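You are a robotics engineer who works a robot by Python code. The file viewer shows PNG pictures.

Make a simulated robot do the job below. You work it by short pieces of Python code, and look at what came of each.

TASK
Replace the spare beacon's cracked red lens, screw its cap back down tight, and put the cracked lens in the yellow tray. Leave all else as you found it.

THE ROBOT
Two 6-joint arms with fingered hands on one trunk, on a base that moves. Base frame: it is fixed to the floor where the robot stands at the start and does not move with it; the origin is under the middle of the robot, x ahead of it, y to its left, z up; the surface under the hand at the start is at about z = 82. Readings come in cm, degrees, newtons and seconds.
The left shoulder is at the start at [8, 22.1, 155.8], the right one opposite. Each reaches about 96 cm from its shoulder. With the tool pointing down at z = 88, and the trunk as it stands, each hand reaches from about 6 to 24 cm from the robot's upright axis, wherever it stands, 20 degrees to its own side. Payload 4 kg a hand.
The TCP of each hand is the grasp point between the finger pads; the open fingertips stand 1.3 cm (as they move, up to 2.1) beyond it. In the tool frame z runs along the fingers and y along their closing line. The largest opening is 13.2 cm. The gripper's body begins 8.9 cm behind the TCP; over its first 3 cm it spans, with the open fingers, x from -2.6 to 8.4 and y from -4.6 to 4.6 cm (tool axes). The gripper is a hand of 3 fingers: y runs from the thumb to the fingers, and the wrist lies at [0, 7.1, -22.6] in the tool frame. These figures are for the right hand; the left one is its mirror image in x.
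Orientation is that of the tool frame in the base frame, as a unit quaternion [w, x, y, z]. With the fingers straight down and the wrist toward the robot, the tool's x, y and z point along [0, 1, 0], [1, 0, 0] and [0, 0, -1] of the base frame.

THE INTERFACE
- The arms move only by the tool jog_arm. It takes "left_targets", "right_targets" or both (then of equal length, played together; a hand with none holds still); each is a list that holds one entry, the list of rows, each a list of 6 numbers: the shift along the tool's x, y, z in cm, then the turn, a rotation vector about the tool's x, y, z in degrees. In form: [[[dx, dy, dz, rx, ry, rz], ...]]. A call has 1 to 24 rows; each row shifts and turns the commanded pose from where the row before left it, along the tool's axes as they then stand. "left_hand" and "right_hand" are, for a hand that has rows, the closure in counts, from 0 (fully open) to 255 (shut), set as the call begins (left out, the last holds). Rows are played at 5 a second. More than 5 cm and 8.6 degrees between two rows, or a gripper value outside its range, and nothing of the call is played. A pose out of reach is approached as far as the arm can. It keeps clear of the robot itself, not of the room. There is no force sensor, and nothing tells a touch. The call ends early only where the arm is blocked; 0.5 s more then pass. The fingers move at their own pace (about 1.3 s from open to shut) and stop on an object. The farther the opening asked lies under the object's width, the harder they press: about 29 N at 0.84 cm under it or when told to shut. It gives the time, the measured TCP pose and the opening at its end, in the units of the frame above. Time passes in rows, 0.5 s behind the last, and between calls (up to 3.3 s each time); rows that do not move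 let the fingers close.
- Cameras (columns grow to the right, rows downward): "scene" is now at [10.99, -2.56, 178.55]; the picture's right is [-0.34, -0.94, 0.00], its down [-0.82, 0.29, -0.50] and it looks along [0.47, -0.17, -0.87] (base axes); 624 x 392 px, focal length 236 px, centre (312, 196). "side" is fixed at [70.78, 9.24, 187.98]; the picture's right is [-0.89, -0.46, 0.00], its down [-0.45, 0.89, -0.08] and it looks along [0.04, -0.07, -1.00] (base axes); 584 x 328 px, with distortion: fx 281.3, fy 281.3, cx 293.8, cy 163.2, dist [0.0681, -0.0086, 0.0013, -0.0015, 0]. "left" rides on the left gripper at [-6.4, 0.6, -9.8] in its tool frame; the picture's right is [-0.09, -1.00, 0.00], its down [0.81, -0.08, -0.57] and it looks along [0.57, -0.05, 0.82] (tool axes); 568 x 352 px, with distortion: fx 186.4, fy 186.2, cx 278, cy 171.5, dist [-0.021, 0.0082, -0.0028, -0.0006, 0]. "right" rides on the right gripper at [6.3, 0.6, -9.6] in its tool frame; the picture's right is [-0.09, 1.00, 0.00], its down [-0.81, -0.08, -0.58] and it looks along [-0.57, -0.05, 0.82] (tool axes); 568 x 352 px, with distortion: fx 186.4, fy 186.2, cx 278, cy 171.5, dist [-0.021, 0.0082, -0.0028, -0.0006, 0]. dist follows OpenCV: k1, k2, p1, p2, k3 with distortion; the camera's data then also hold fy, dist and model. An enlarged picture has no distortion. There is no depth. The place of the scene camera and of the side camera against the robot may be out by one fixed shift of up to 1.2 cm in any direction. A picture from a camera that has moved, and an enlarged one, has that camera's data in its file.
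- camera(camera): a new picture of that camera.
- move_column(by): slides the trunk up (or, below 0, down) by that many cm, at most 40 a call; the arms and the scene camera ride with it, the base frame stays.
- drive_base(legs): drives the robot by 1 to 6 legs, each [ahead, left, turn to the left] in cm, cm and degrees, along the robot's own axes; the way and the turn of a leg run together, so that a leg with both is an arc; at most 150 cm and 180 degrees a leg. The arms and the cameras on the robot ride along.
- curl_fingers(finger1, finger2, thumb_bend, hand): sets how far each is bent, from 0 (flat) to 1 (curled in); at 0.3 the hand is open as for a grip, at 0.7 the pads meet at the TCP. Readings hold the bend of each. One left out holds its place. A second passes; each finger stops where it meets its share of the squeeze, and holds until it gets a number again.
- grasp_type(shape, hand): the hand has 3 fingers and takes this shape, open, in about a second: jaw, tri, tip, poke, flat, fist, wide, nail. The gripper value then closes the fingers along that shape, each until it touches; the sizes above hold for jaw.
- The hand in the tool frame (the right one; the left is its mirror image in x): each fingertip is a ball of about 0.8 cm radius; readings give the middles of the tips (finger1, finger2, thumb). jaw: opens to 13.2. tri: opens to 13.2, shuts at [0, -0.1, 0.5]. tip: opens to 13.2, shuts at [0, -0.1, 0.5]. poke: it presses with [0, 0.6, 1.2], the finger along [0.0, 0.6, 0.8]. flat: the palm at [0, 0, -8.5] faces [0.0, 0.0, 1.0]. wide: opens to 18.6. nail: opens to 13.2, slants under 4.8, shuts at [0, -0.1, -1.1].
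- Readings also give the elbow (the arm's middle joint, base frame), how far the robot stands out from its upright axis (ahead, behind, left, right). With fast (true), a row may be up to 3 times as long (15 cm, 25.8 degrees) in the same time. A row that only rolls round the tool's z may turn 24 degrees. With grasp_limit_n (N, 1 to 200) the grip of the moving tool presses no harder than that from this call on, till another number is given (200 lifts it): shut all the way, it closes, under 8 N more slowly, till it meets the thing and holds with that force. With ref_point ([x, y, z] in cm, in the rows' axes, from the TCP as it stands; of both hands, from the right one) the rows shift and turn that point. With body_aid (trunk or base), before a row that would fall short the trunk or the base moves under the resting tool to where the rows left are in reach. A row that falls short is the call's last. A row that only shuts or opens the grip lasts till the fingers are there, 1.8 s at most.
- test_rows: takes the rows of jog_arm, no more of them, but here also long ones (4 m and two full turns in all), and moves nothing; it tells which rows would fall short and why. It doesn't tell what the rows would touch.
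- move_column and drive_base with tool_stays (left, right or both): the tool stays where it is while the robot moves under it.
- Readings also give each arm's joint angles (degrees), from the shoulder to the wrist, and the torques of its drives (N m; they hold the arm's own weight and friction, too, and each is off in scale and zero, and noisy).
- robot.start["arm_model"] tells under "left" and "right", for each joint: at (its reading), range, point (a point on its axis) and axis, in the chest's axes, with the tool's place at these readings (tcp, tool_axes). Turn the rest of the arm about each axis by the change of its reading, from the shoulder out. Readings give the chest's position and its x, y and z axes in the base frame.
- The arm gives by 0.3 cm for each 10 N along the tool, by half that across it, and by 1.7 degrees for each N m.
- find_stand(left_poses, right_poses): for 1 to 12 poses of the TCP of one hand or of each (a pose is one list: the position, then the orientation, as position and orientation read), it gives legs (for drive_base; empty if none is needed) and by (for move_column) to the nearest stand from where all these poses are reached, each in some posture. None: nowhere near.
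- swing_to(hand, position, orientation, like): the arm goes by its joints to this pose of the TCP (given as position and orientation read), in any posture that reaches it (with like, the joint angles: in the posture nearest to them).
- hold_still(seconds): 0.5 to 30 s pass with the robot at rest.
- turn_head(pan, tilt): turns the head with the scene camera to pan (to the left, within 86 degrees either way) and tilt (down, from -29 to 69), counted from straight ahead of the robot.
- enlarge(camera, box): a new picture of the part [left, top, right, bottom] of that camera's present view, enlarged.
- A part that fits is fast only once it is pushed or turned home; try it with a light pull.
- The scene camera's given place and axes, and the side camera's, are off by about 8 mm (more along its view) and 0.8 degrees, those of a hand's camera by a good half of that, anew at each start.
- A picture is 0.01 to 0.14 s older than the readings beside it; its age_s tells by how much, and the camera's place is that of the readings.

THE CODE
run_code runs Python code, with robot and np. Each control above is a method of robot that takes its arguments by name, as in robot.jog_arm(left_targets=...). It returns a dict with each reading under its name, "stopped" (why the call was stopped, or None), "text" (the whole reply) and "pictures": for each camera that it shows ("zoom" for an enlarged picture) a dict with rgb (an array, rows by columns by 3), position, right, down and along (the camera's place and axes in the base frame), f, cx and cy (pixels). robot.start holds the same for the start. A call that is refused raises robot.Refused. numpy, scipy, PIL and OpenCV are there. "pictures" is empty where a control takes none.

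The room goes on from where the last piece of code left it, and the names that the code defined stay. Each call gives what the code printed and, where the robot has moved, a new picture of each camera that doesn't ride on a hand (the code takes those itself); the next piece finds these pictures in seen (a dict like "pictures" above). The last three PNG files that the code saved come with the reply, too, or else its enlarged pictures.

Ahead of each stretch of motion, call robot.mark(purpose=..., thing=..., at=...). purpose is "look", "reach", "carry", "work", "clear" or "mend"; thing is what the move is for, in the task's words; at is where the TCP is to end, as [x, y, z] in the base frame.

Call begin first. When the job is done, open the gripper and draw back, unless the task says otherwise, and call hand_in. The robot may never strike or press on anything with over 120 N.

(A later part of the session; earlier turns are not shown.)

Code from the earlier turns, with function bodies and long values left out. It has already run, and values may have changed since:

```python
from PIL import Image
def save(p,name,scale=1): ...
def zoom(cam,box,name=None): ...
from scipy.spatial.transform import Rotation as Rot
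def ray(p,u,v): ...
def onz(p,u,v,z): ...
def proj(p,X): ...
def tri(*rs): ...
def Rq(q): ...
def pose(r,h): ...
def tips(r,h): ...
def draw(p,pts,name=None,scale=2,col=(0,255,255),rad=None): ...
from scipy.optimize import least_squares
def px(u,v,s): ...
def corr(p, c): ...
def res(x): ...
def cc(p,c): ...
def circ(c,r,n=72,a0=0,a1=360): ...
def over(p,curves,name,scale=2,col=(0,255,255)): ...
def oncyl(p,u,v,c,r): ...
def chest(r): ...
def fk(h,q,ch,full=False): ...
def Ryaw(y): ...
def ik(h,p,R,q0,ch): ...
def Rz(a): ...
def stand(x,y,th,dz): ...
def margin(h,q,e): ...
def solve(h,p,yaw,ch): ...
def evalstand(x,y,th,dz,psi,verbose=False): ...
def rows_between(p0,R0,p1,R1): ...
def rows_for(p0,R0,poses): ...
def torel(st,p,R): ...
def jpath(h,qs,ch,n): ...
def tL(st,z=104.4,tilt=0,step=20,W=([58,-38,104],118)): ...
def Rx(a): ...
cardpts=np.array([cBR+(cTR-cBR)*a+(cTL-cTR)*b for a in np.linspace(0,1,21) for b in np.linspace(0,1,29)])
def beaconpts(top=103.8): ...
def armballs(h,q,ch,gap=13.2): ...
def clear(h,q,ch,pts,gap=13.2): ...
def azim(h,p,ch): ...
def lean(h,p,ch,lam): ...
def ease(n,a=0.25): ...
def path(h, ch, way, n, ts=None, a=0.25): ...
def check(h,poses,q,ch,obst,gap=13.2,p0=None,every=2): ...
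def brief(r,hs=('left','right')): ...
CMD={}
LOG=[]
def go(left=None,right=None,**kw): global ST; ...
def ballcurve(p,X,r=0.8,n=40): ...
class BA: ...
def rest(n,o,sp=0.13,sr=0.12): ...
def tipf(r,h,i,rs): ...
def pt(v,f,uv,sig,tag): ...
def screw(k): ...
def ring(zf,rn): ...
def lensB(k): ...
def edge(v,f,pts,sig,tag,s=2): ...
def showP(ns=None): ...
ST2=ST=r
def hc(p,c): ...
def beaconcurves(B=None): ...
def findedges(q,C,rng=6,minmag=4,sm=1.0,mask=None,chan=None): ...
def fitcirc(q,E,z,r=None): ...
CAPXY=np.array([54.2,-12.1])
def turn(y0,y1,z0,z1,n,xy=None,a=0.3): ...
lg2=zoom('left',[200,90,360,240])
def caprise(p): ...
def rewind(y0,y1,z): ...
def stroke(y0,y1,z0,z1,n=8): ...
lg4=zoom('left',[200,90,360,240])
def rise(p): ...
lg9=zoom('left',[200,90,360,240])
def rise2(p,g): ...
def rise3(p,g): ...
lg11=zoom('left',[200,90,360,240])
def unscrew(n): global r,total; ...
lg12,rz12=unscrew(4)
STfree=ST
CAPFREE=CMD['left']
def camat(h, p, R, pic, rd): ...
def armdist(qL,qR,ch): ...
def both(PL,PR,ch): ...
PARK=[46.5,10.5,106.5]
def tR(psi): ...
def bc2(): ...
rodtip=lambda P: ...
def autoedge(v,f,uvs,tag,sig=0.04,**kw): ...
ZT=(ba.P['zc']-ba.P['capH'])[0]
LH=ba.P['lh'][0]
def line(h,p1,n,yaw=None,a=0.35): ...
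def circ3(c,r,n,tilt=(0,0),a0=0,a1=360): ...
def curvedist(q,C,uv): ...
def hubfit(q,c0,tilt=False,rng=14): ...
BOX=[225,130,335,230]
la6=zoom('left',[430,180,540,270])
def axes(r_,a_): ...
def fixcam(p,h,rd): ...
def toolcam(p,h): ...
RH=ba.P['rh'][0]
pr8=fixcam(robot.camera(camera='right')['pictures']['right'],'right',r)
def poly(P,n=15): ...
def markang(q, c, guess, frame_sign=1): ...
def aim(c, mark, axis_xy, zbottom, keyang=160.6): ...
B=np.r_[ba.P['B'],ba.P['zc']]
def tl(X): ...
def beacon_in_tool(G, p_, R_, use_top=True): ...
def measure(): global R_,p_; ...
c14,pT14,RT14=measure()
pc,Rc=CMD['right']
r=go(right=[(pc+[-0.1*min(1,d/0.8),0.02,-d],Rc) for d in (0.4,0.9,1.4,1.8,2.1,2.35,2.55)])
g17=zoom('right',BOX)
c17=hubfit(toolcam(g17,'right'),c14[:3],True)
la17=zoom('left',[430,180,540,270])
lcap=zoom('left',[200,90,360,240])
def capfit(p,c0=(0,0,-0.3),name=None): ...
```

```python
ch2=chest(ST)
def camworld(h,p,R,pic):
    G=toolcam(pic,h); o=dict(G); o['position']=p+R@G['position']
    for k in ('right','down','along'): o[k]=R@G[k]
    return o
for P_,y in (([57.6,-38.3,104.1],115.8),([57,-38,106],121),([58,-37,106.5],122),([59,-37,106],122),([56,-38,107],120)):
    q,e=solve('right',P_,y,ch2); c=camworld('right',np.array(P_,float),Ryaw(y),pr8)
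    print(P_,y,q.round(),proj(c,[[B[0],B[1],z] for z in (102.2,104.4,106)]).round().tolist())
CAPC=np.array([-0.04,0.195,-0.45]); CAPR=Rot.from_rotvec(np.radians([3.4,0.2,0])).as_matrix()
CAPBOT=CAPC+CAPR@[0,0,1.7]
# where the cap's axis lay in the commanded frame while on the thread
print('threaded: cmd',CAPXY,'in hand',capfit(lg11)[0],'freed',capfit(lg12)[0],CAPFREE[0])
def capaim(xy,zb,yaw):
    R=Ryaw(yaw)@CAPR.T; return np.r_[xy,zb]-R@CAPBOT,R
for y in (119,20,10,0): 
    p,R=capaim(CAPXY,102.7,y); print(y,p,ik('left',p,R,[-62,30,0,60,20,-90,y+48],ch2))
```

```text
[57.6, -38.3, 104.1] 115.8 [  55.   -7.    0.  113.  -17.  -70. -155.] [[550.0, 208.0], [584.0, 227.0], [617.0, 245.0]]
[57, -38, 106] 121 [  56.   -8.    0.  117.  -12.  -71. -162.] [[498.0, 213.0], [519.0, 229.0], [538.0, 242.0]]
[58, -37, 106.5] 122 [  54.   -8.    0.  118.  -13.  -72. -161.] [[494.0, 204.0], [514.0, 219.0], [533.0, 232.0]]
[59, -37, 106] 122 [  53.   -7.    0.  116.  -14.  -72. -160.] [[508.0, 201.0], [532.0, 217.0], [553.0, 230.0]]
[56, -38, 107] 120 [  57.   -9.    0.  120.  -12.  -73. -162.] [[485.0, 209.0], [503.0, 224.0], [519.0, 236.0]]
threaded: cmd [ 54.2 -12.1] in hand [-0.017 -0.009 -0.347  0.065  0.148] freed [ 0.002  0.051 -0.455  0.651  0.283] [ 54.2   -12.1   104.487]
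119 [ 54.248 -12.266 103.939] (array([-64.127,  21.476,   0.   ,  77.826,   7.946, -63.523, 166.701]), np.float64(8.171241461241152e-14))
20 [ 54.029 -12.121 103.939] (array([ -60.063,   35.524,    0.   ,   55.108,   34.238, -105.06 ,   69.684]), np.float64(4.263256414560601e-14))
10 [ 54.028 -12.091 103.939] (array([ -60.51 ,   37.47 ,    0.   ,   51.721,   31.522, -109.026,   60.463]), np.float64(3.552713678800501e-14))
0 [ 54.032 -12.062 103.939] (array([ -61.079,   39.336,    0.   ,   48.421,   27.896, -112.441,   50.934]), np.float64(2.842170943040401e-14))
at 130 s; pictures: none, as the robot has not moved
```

```python
pc,Rc=CMD['right']; WAIT=np.array([57.5,-37.5,106.])
PRa=[CMD['right']]+[(pc+[0,0,d],Rc) for d in (0.5,1.8,3.4,4.8)]
PRb=path('right',ch2,[[*(pc+[0,0,4.8]),124.7,0],[54.6,-16,106.8,124,0],[56.5,-27,106.6,122,0],[*WAIT,120.5,0]],11,a=0.2)
pa,Ra=capaim(CAPXY,104.6,119)
PLb=path('left',ch2,[[*PARK,128,0],[51,-4,107.2,121,0],[*pa,119,0]],12)
w=Rot.from_matrix(CAPR.T).as_rotvec()
PLb=[(p,R@Rot.from_rotvec(w*(i+1)/12).as_matrix()) for i,(p,R) in enumerate(PLb)]
PLb=[CMD['left']]*4+PLb; PRb=PRb+[PRb[-1]]*(len(PLb)-len(PRb))
OB3={'card':cardpts,'beacon':np.vstack([beaconpts(102.2),[[*B[:2],103.4]]])}
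check('right',PRa+PRb[:11],ST['right_joint angles'],ch2,OB3,gap=8.2,p0=CMD['right'],every=2)
check('left',PLb,ST['left_joint angles'],ch2,OB3,gap=4.2,p0=CMD['left'],every=4)
print(both(PLb,PRb,ch2))
t=robot.test_rows(left_targets=[rows_for(*CMD['left'],[CMD['left']]*5+PLb)],right_targets=[rows_for(*CMD['right'],PRa+PRb)])['text']; print(t)
assert t.startswith('every')
robot.mark(purpose='clear',thing='the new red lens',at=WAIT.tolist())
r=go(right=PRa,right_hand=95)
g18=zoom('right',[235,95,330,160]); save(g18,'a.png',2)
robot.mark(purpose='carry',thing="the beacon's cap",at=[54.2,-12.2,103.9])
r=go(PLb,PRb); ST19=r
l19=zoom('left',[200,70,360,220]); save(l19,'b.png',2)
r19=zoom('right',[460,175,568,265]); save(r19,'c.png',2)
print(capfit(zoom('left',[200,90,360,240]),CAPC))
```

```text
2 [ 54.  -12.4 101.4] [   4  -26    0  124  -35  -82 -114] 0.0 step 0.5 0.0 card 9.9 fing beacon 1.3 fing
4 [ 54.  -12.4 104.3] [   4  -25    0  128  -35  -86 -117] 0.0 step 1.6 0.0 card 10.4 fing beacon 1.6 fing
6 [ 54.1 -13.3 106.1] [   6  -25    0  131  -36  -87 -119] 0.0 step 1.0 1.3 card 11.3 fing beacon 2.5 fing
8 [ 55.  -18.2 106.8] [  18  -24    0  131  -31  -82 -130] 0.0 step 2.6 0.5 card 14.9 fing beacon 2.0 fing
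10 [ 56.  -23.5 106.7] [  31  -21    0  129  -26  -78 -140] 0.0 step 2.7 0.5 card 19.2 fing beacon 4.4 fing
12 [ 56.7 -28.8 106.5] [  41  -16    0  125  -21  -75 -149] 0.0 step 2.7 0.4 card 23.8 fing beacon 8.9 fing
14 [ 57.3 -34.2 106.2] [  50  -11    0  121  -16  -73 -156] 0.0 step 2.7 0.4 card 28.4 fore beacon 14.0 fing
16 [ 57.5 -37.5 106. ] [  55   -8    0  117  -14  -71 -160] 0.0 step 0.9 0.1 card 28.2 fore beacon 17.2 fing
4 [ 46.5  10.5 106.5] [-47 -12   0 122  13 -72 161] 0.0 step 0.0 0.0 card 12.2 fing beacon 17.7 fing
8 [ 48.4   3.7 107.1] [-55  -3   0 114  11 -74 164] 0.0 step 2.4 1.2 card 9.4 fing beacon 11.0 fing
12 [ 51.6  -5.5 107.1] [-61  11   0  98   9 -72 167] 0.0 step 2.4 0.8 card 9.0 cam beacon 3.4 fing
16 [ 54.2 -12.3 105.8] [-64  22   0  81   8 -67 167] 0.0 step 0.7 0.3 card 10.1 cam beacon 1.8 fing
((np.float64(7.0), 'body', 'fore'), (np.float64(7.0), 'body', 'fore'))
every row is in reach
left fingertips at the last pose, as now bent (base frame): [[53.9, -9.2, 105.4], [51.8, -10.4, 105.3], [55.5, -14.5, 105.4]]
right fingertips at the last pose, as now bent (base frame): [[54.9, -35.4, 105.6], [56.9, -34.0, 105.6], [59.2, -40.3, 105.8]]
right err [0.08 0.05 0.18] [ 0.28 -0.02 -0.26]
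right [ 54.07 -12.37 105.91] yaw 124.44 z-axis [-0.015  0.021 -1.   ] gap 8.15 q [4.6, -25.7, 0.0, 131.2, -34.9, -88.0, -118.1] tq [-0.25, 1.15, -0.67, 5.52, -0.55, 0.02, 0.01]
t 132.9 stopped None chest [15.97, 8.31, 158.58] [16.18, 8.4, 15.1]
left err [ 0.16  0.01 -0.16] [-0.38  0.04  0.22]
right err [ 0.27 -0.19  0.05] [-0.11 -0.03  0.1 ]
left [ 54.41 -12.26 105.68] yaw 119.21 z-axis [-0.027  0.047 -0.999] gap 4.09 q [-64.3, 21.0, 0.0, 81.5, 7.5, -66.2, 167.7] tq [0.18, 14.13, 0.57, 7.29, 0.0, 0.5, -0.12]
right [ 57.77 -37.69 106.05] yaw 120.60 z-axis [ 0.001 -0.002 -1.   ] gap 8.16 q [55.1, -8.2, 0.0, 117.7, -13.0, -71.4, -160.9] tq [-0.2, 6.25, -0.29, 5.6, -0.33, 0.28, 0.1]
t 137.2 stopped None chest [16.19, 8.0, 158.54] [16.18, 8.4, 15.1]
(array([-0.077,  0.177, -0.479,  3.188,  0.662]), np.float64(0.25), [38, 39, 15])
at 137 s; pictures: scene, side, a.png, b.png, c.png
```

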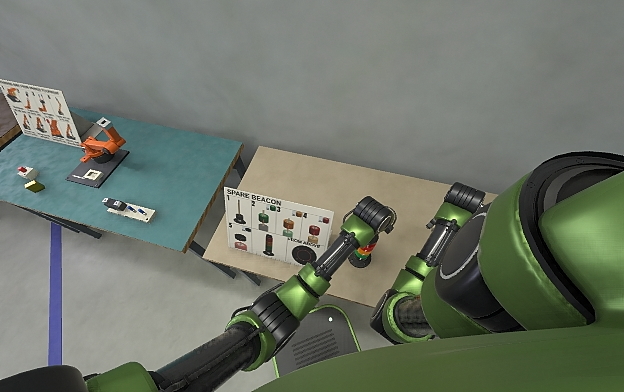

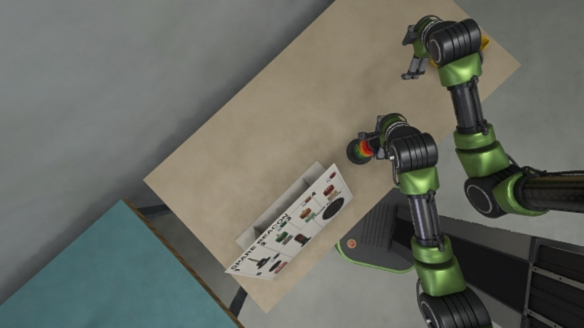

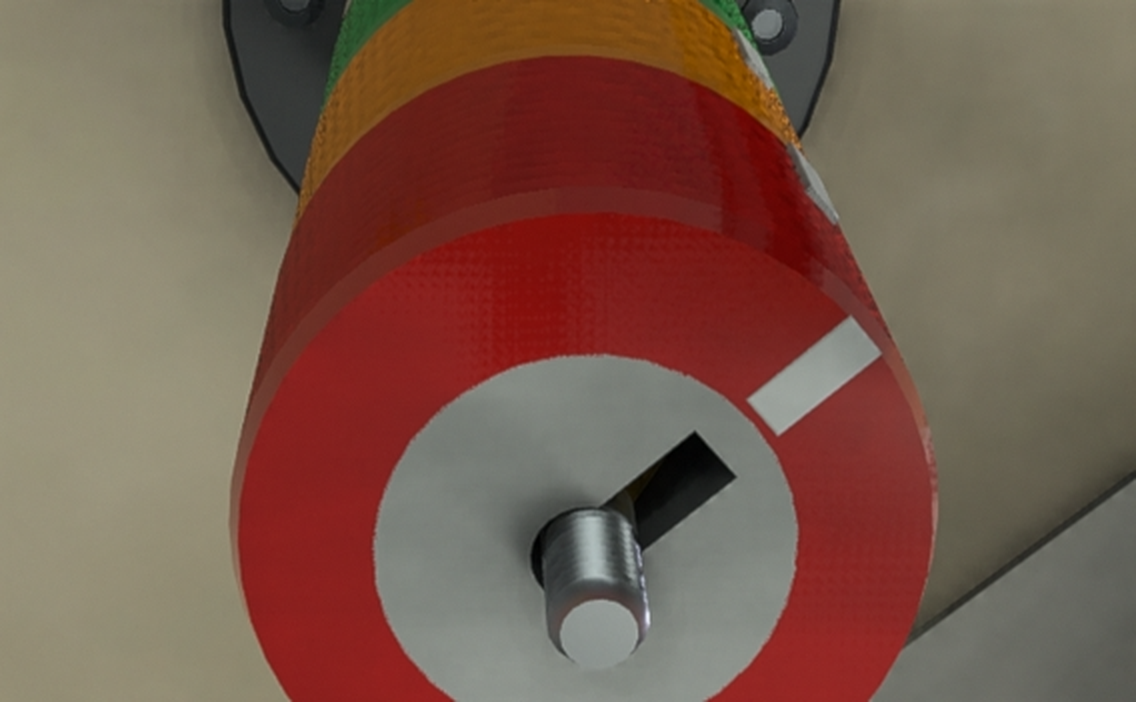

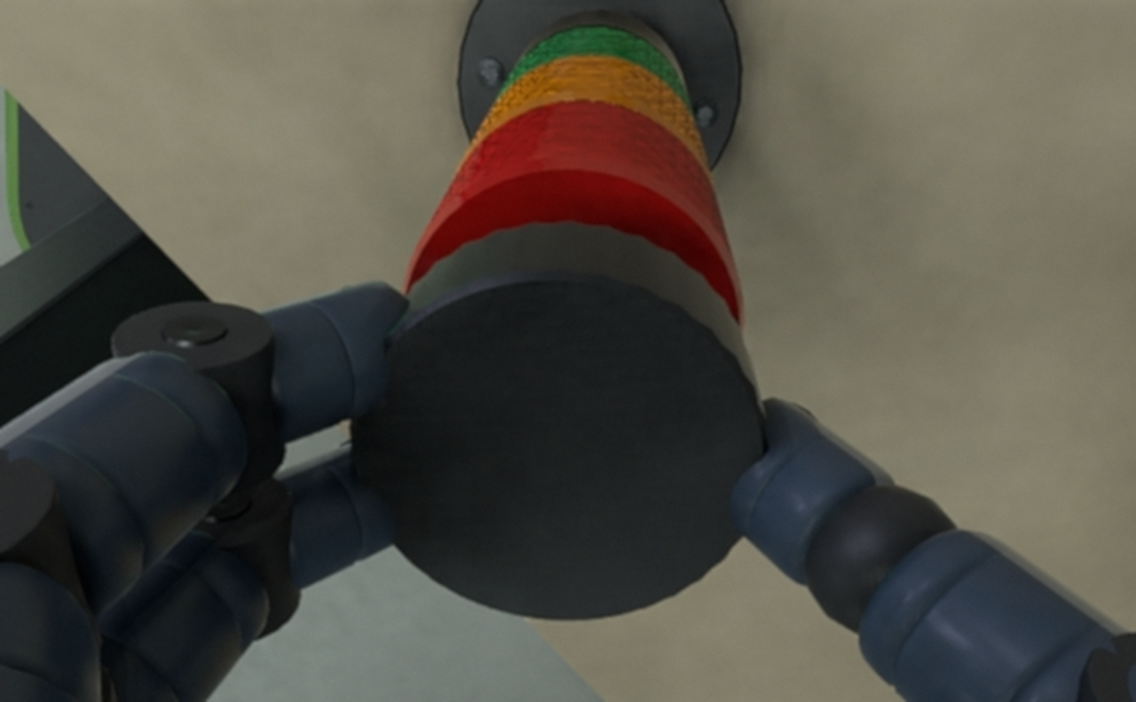

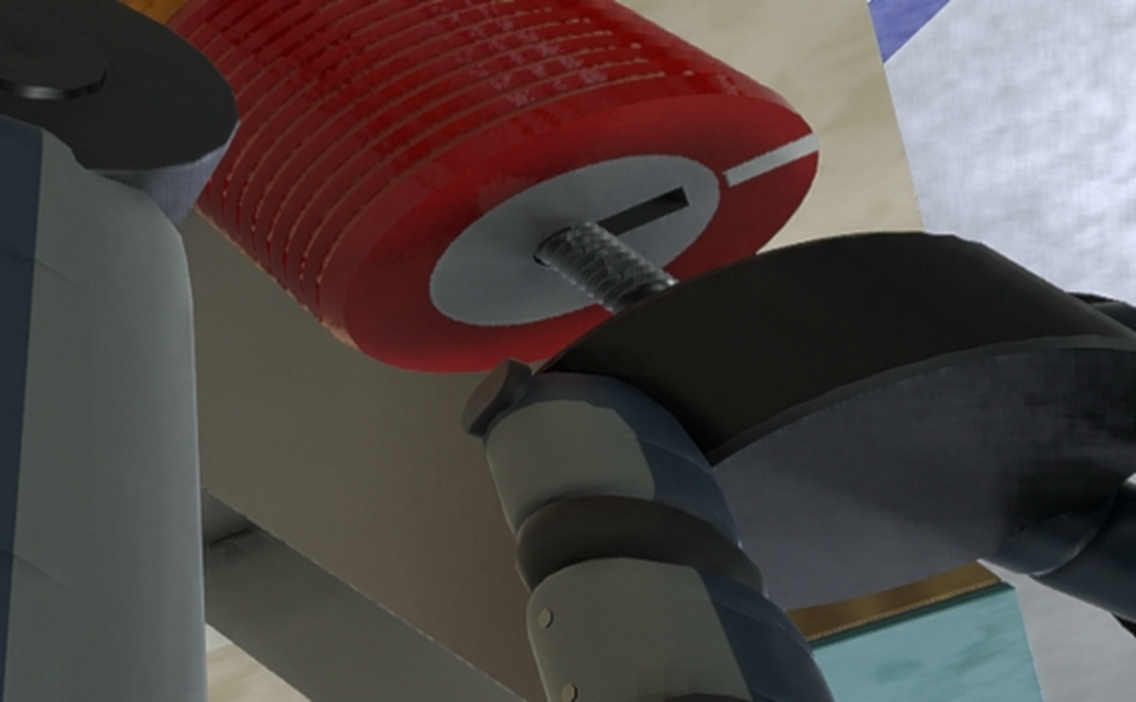

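```python
def capworld(lp,rp,rd,guess=None,names=('a.png','b.png')):
    pl_,Rl_=pose(rd,'left'); pr__,Rr_=pose(rd,'right')
    def cams(x):
        return (camworld('left',pl_+x[0:3],Rot.from_rotvec(np.radians(x[3:6])).as_matrix()@Rl_,lp),camworld('right',pr__+x[6:9],Rot.from_rotvec(np.radians(x[9:12])).as_matrix()@Rr_,rp))
    aL=np.degrees(np.arctan2(*(-Rl_[:,0])[1::-1]))
    def spec(x):
        cb=x[12:15]; Rm=Rot.from_rotvec(np.radians([x[15],x[16],0]))
        W=lambda z,r:(lambda a0,a1,n:circ([*B[:2],z],r,n,a0,a1)); Cc=lambda z,r:(lambda a0,a1,n:cb+Rm.apply(circ([0,0,z],r,n,a0,a1)))
        return [(0,W(ZT-LH,2.80),aL-45,aL+45,[0,1,0],1.0),(0,W(ZT-2*LH,2.80),aL-40,aL+40,[1,0,0],1.0),(0,W(82.3,5.0),aL+55,aL+95,None,1.5),(0,W(82.3,5.0),aL-95,aL-55,None,1.5),
                (0,Cc(0.08,2.68),aL-45,aL+45,[1,0,0],0.6),(0,Cc(1.64,2.68),aL+125,aL+235,None,0.6),
                (1,W(ZT,RH),100,400,[0,.5,.5],0.5),(1,Cc(0.08,2.68),190,275,None,0.8),(1,Cc(1.64,2.68),60,110,None,0.8)]
    x=np.zeros(17); x[12:15]=pl_+Rl_@CAPBOT if guess is None else guess
    for rg in (9,5,3):
        Q=cams(x); Es=[findedges(Q[k],F(a0,a1,30),rng=rg,minmag=4,chan=ch) for k,F,a0,a1,ch,sg in spec(x)]
        def f(x):
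            Q=cams(x); r=[curvedist(Q[k],F(a0-30,a1+30,200),E)/(sg*np.sqrt(len(E)/6)) for (k,F,a0,a1,ch,sg),E in zip(spec(x),Es) if len(E)>3]
            r.append(x[:12]/([.15]*3+[.2]*3+[.15]*3+[.2]*3)); return np.concatenate(r)
        s=least_squares(f,x,loss='soft_l1'); x=s.x
    sd=np.sqrt(np.diag(np.linalg.inv(s.jac.T@s.jac)))
    print('cost',round(s.cost,1),[len(E) for E in Es],'L',x[:6],'R',x[6:12]); print('cap bottom - rod tip',x[12:15]-np.r_[B[:2],103.36],'tilt',x[15:],'sd',sd[12:])
    Q=cams(x)
    for k,nm in enumerate(names): over(Q[k],[F(a0,a1,30) for kk,F,a0,a1,ch,sg in spec(x) if kk==k],nm)
    return x
x19=capworld(l19,r19,ST19)
```

```text
cost 12.3 [30, 30, 20, 28, 17, 30, 30, 29, 17] L [-0.096  0.014 -0.052 -0.368  0.379 -0.001] R [-0.102  0.168  0.096 -0.004  0.04   0.058]
cap bottom - rod tip [ 0.136 -0.006  1.116] tilt [ 1.486 -0.344] sd [0.026 0.042 0.021 0.299 0.576]
at 137 s; pictures: a.png, b.png
```

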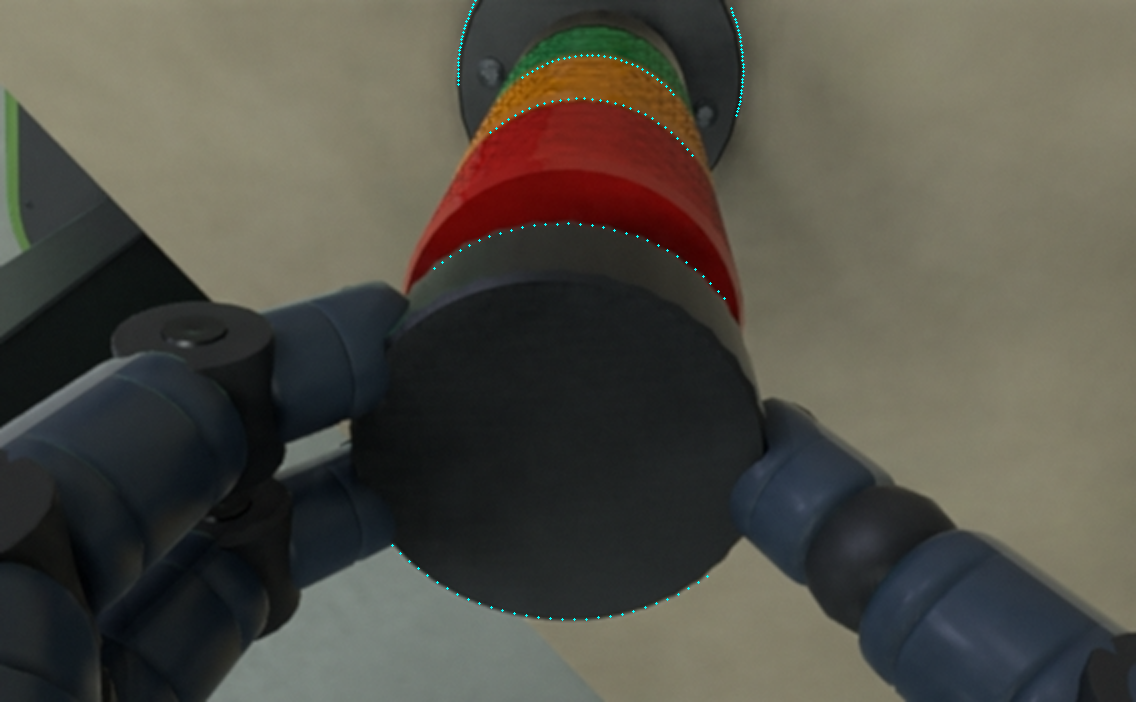

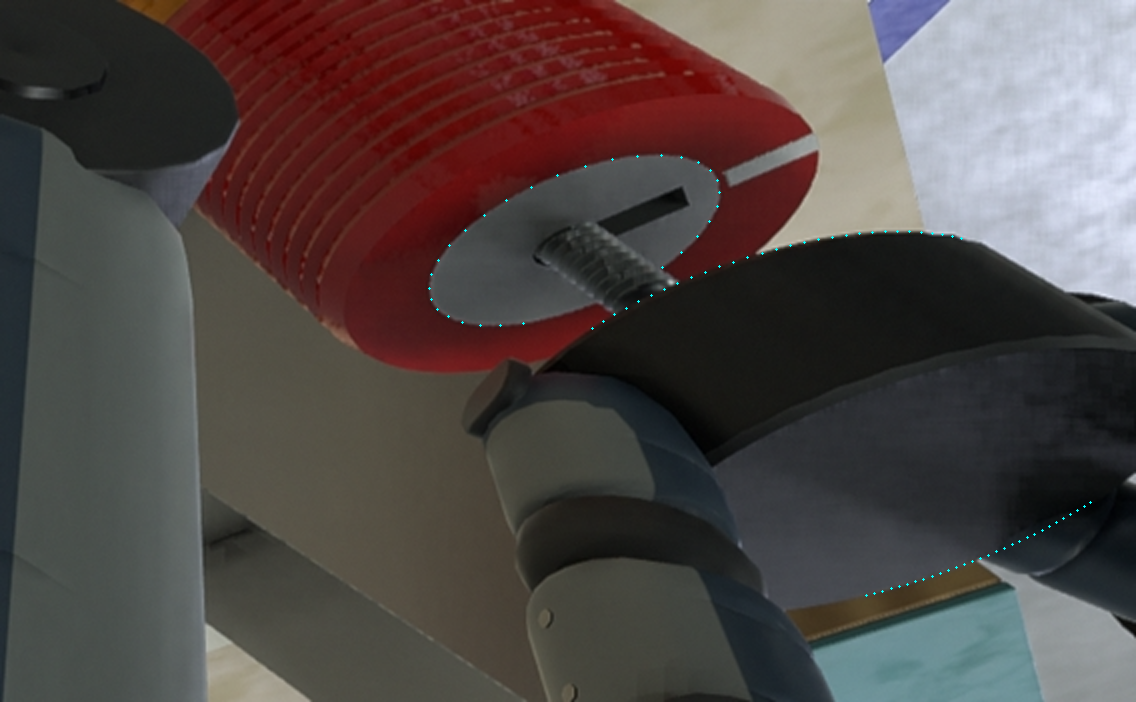

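```python
pc,Rc=CMD['left']
dRot=Rot.from_rotvec(np.radians([-0.8,0.1,0])).as_matrix(); bw=Rc@CAPBOT
p1=pc+[-0.12,0.0,0]-(dRot@bw-bw); R1=dRot@Rc
r=go(left=[(p1-[0,0,d],R1) for d in (0.25,0.6,0.9,1.15,1.4,1.6,1.78,1.92)]); ST20=r
l20=zoom('left',[200,70,360,220]); r20=zoom('right',[460,175,568,265])
x20=capworld(l20,r20,ST20,guess=np.r_[B[:2],102.7])
```

```text
left err [-0.04 -0.1   0.59] [-0.25 -0.23  0.34]
left [ 54.09 -12.35 104.51] yaw 119.32 z-axis [-0.024  0.035 -0.999] gap 4.13 q [-64.4, 20.5, 0.0, 80.1, 7.9, -63.8, 167.5] tq [0.82, 9.02, 0.64, 1.7, -0.16, 0.62, -0.29]
t 139.2 stopped None chest [15.95, 8.21, 158.71] [16.17, 8.41, 15.1]
cost 22.4 [30, 30, 18, 27, 13, 0, 20, 14, 5] L [-0.055  0.136  0.008 -0.402  0.38  -0.003] R [-0.024  0.044  0.026  0.006 -0.013  0.018]
cap bottom - rod tip [-0.343  0.153 -1.357] tilt [-11.212  10.813] sd [0.037 0.038 0.021 0.418 0.818]
at 139 s; pictures: scene, side, a.png, b.png
```

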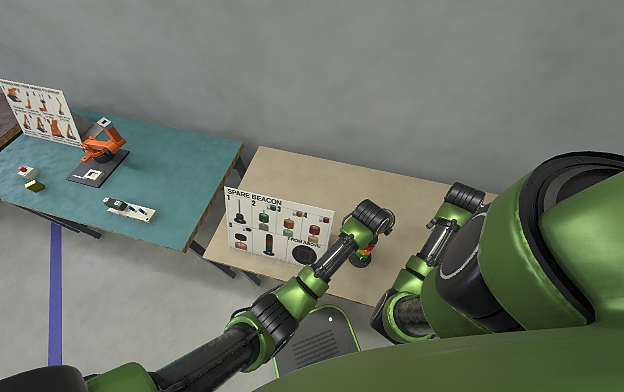

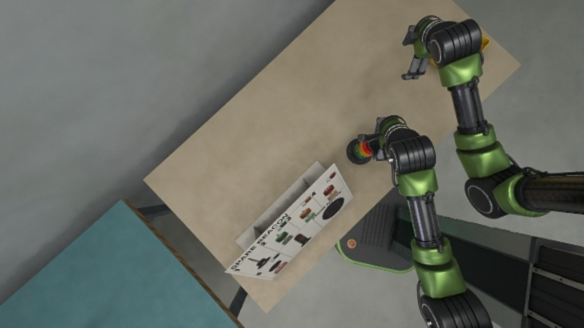

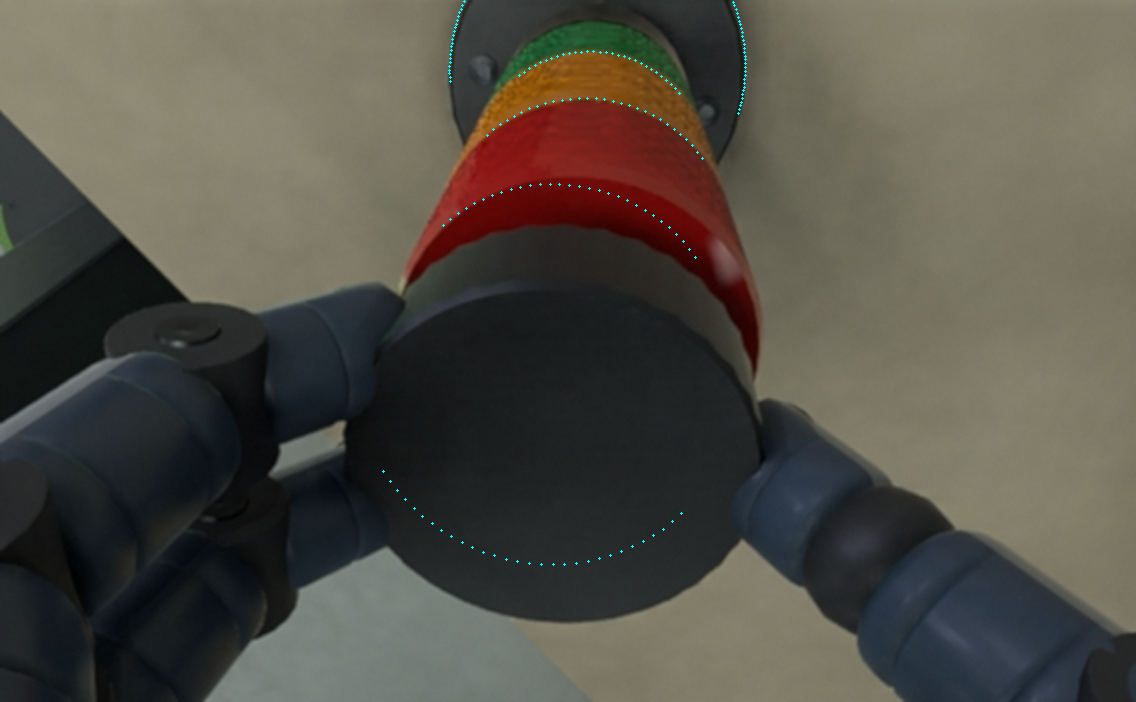

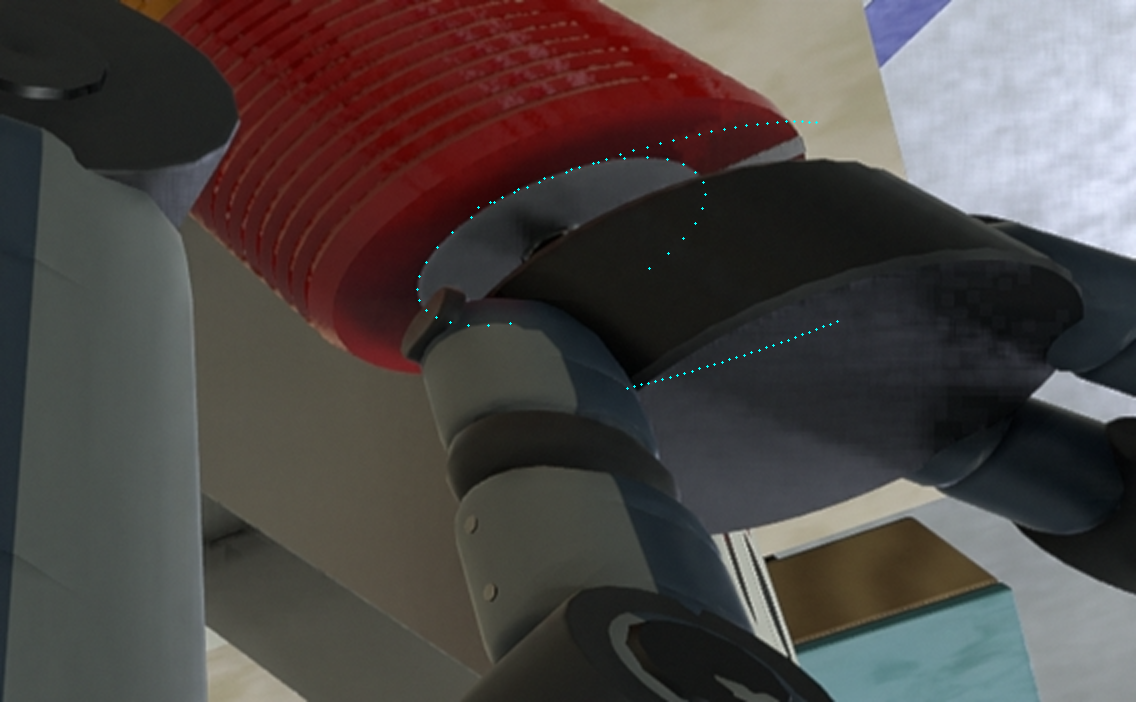

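```python
x20=capworld(l20,r20,ST20,guess=np.r_[B[:2],103.35])
print(capfit(zoom('left',[200,90,360,240]),CAPC))
rr=robot.enlarge(camera='right',box=[485,195,535,230])['pictures']['zoom']; save(rr,'c.png',2)
```

```text
cost 29.2 [30, 30, 20, 28, 11, 29, 20, 27, 23] L [-0.232  0.109 -0.381 -0.249 -0.252  0.007] R [-0.013  0.14  -0.036  0.011  0.11  -0.007]
cap bottom - rod tip [-0.022  0.178  0.037] tilt [ 1.484 -2.949] sd [0.027 0.04  0.023 0.345 0.584]
(array([-0.046,  0.236, -0.599,  3.581, -1.517]), np.float64(0.26), [38, 40, 14])
at 139 s; pictures: a.png, b.png, c.png
```

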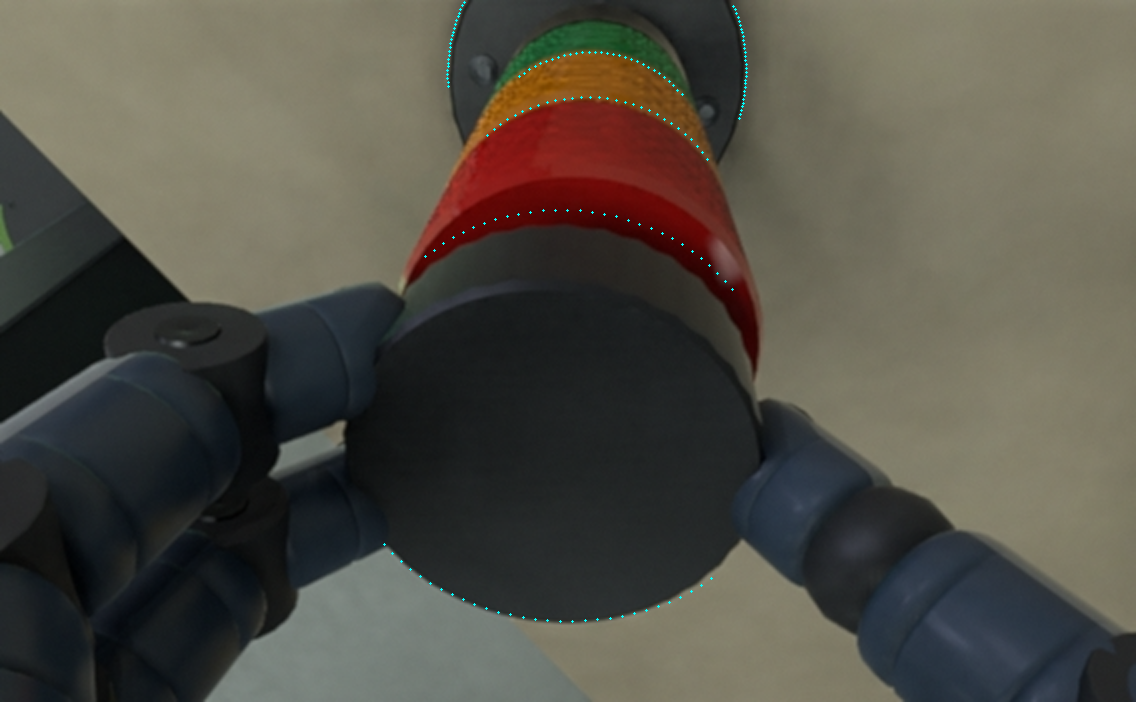

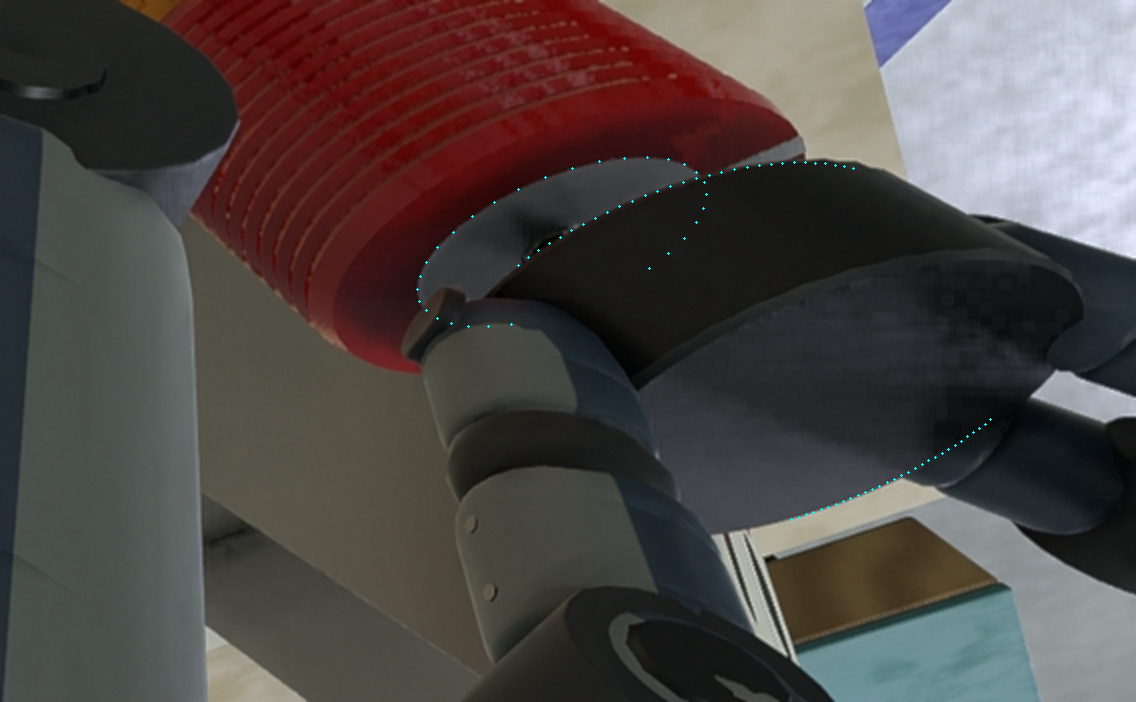

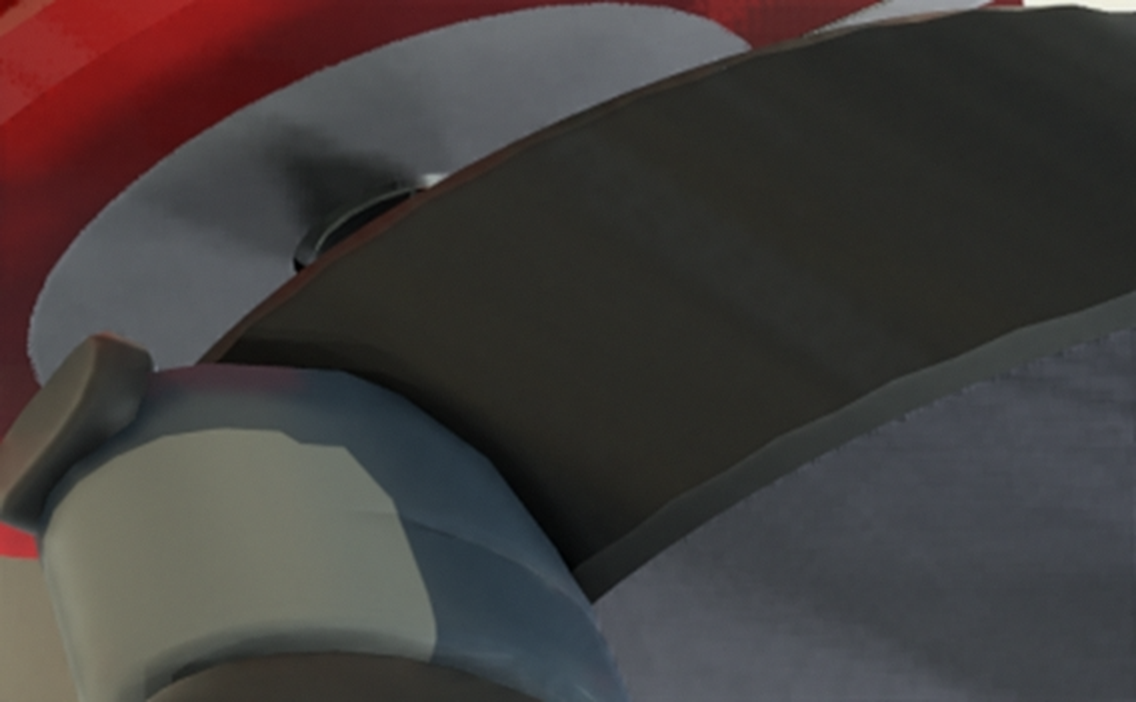

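```python
def capworld(lp,rp,rd,cin,names=('a.png','b.png'),hub=(100,400),bot=(190,275),far=(60,110),huboff=(0,0),near=(200,262)):
    pl_,Rl_=pose(rd,'left'); pr__,Rr_=pose(rd,'right')
    def cams(x):
        return (camworld('left',pl_+x[0:3],Rot.from_rotvec(np.radians(x[3:6])).as_matrix()@Rl_,lp),camworld('right',pr__+x[6:9],Rot.from_rotvec(np.radians(x[9:12])).as_matrix()@Rr_,rp))
    aL=np.degrees(np.arctan2(*(-Rl_[:,0])[1::-1]))
    def cappose(x):
        Rt=Rot.from_rotvec(np.radians(x[3:6])).as_matrix()@Rl_; Rc_=Rot.from_rotvec(np.radians([x[15],x[16],0])).as_matrix()
        ax=-(Rt@Rc_[:,2]); top=pl_+x[:3]+Rt@x[12:15]; return top-1.7*ax,Rot.align_vectors([ax],[[0,0,1]])[0]
    def spec(x):
        cb,Rm=cappose(x)
        W=lambda z,r,o=(0,0):(lambda a0,a1,n:circ([*(B[:2]+o),z],r,n,a0,a1)); Cc=lambda z,r:(lambda a0,a1,n:cb+Rm.apply(circ([0,0,z],r,n,a0,a1)))
        return [(0,W(ZT-LH,2.80),aL-45,aL+45,[0,1,0],1.0),(0,W(ZT-2*LH,2.80),aL-40,aL+40,[1,0,0],1.0),(0,W(82.3,5.0),aL+55,aL+95,None,1.5),(0,W(82.3,5.0),aL-95,aL-55,None,1.5),
                (0,Cc(0.08,2.68),aL-45,aL+45,[1,-1,0],0.5),(0,Cc(1.64,2.68),aL+125,aL+235,None,0.5),
                (1,W(ZT,RH,huboff),*hub,[0,.5,.5],0.5),(1,Cc(0.08,2.68),*bot,None,0.8),(1,Cc(1.64,2.68),*far,None,0.8),(1,W(ZT-LH,2.80),215,300,[0,1,0],1.0)]
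    x=np.zeros(17); x[12:]=cin
    for it,rg in enumerate((9,9,5,3)):
        Q=cams(x); Es=[findedges(Q[k],F(a0,a1,30),rng=(3 if i in(4,5) else rg),minmag=4,chan=ch) if not(it==0 and i in (7,8)) else [] for i,(k,F,a0,a1,ch,sg) in enumerate(spec(x))]
        def f(x):
            Q=cams(x); r=[curvedist(Q[k],F(a0-30,a1+30,200),E)/(sg*np.sqrt(len(E)/6)) for (k,F,a0,a1,ch,sg),E in zip(spec(x),Es) if len(E)>3]
            r.append(x[:12]/([.15]*3+[.2]*3+[.15]*3+[.2]*3)); r.append((x[12:]-cin)/[.3,.3,.3,3,3]); return np.concatenate(r)
        s=least_squares(f,x,loss='soft_l1'); x=s.x
    cb,Rm=cappose(x)
    print('cost',round(s.cost,1),[len(E) for E in Es],'TCP',pl_+x[:3],'in hand',x[12:]); print('   cap bottom - rod tip',cb-np.r_[B[:2],103.36],'tilt',np.degrees(Rm.as_rotvec())[:2])
    Q=cams(x)
    for k,nm in enumerate(names): over(Q[k],[F(a0,a1,30) for kk,F,a0,a1,ch,sg in spec(x) if kk==k],nm)
    return cb,Rm,x
print('freed'); capworld(lg12,rz12,STfree,capfit(lg12)[0],names=('c.png','c.png'),hub=(200,350),bot=(215,275),far=(20,50))
print('hover'); capworld(l19,r19,ST19,np.array([-0.077,0.177,-0.479,3.188,0.662]),names=())
print('now'); capworld(l20,r20,ST20,np.array([-0.046,0.236,-0.599,3.581,-1.517]),hub=(185,365))
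```

```text
freed
cost 8.4 [28, 0, 0, 5, 30, 30, 30, 22, 9, 11] TCP [ 54.094 -12.116 104.424] in hand [-0.007  0.026 -0.483 -0.213 -0.189]
   cap bottom - rod tip [-0.099  0.012 -0.153] tilt [ 0.151 -0.188]
hover
cost 16.1 [30, 30, 20, 28, 30, 30, 30, 29, 20, 2] TCP [ 54.318 -12.274 105.59 ] in hand [-0.066  0.155 -0.572  2.385 -1.821]
   cap bottom - rod tip [0.153 0.002 1.11 ] tilt [ 1.209 -0.832]
now
cost 15.9 [30, 30, 19, 27, 30, 30, 27, 30, 22, 1] TCP [ 54.033 -12.251 104.452] in hand [-0.046  0.214 -0.696  2.81  -3.745]
   cap bottom - rod tip [-0.116  0.067  0.098] tilt [ 1.113 -2.918]
at 139 s; pictures: c.png, a.png, b.png
```

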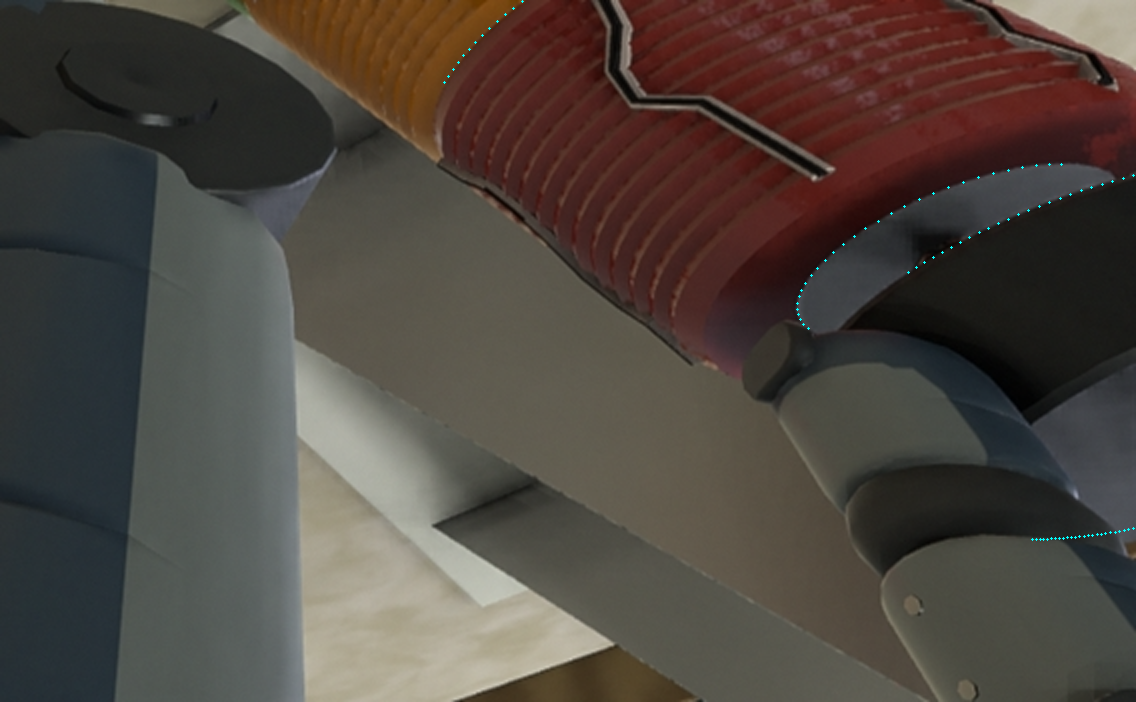

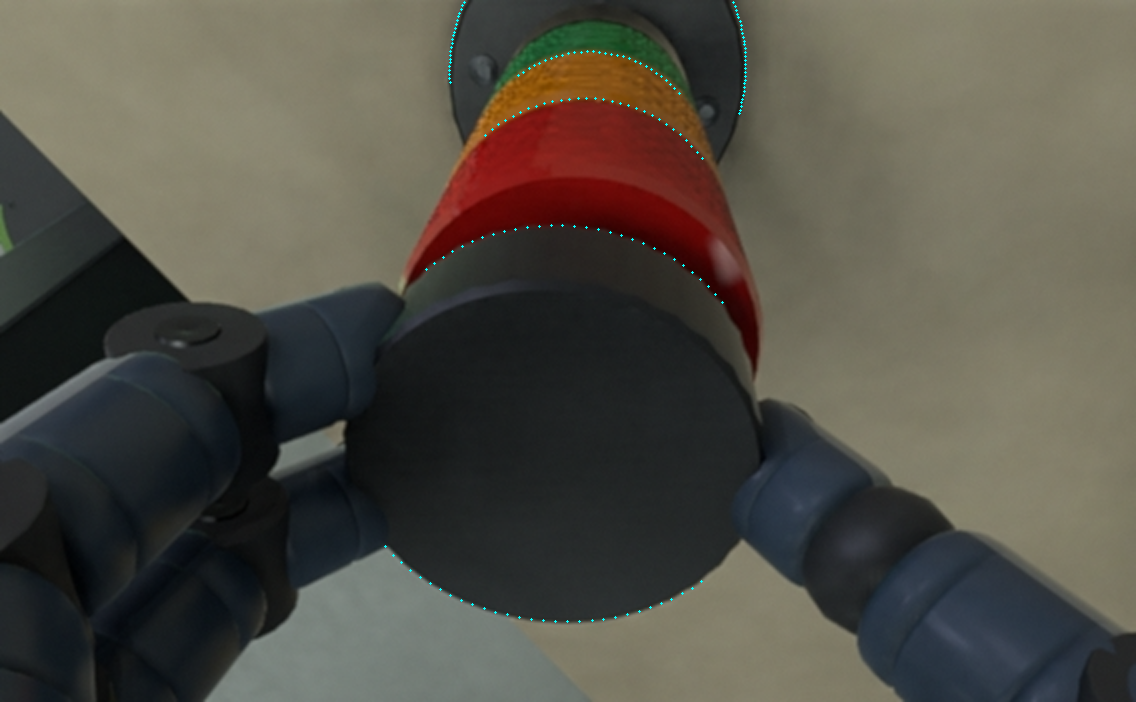

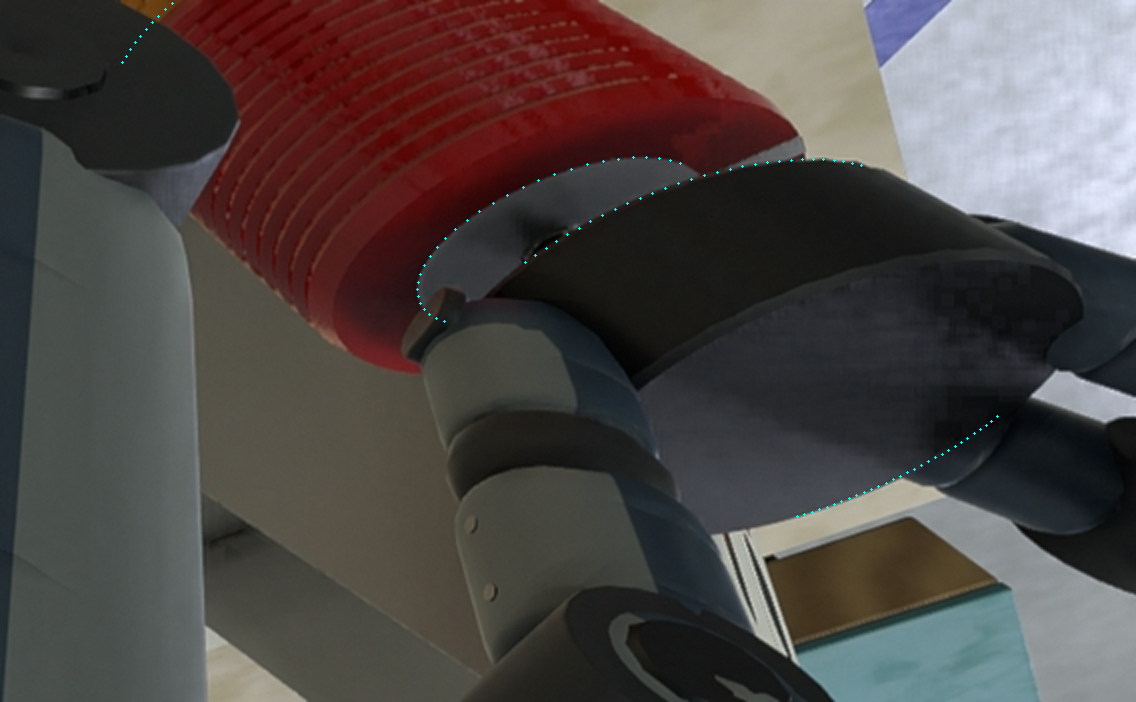

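```python
robot.mark(purpose='mend',thing="the beacon's cap",at=[54.2,-12.25,104.6])
pc,Rc=CMD['left']
r=go(left=[(pc+[0.02,0,0.45],Rc),(pc+[0.04,0,0.8],Rc),(pc+[0.04,0,0.8],Rc)]); ST21=r
l21=zoom('left',[200,70,360,220]); r21=zoom('right',[460,175,568,265])
cf=capfit(zoom('left',[200,90,360,240]),CAPC); print(cf)
cb21,Rm21,x21=capworld(l21,r21,ST21,cf[0],hub=(185,365))
```

```text
left err [ 0.02  0.03 -0.14] [-0.08  0.05  0.34]
left [ 54.19 -12.22 104.58] yaw 119.32 z-axis [-0.029  0.038 -0.999] gap 4.16 q [-64.3, 20.3, 0.0, 80.7, 8.0, -64.4, 167.5] tq [0.45, 15.24, 0.62, 6.95, 0.06, 0.55, -0.14]
t 140.3 stopped None chest [16.06, 8.18, 158.52] [16.18, 8.4, 15.1]
(array([-0.056,  0.154, -0.52 ,  2.596, -1.525]), np.float64(0.26), [38, 40, 9])
cost 16.3 [30, 30, 18, 27, 30, 30, 27, 28, 21, 1] TCP [ 54.02  -12.197 104.552] in hand [-0.055  0.131 -0.613  1.711 -3.694]
   cap bottom - rod tip [-0.104  0.086  0.112] tilt [ 2.212 -2.108]
at 140 s; pictures: scene, side, a.png, b.png
```

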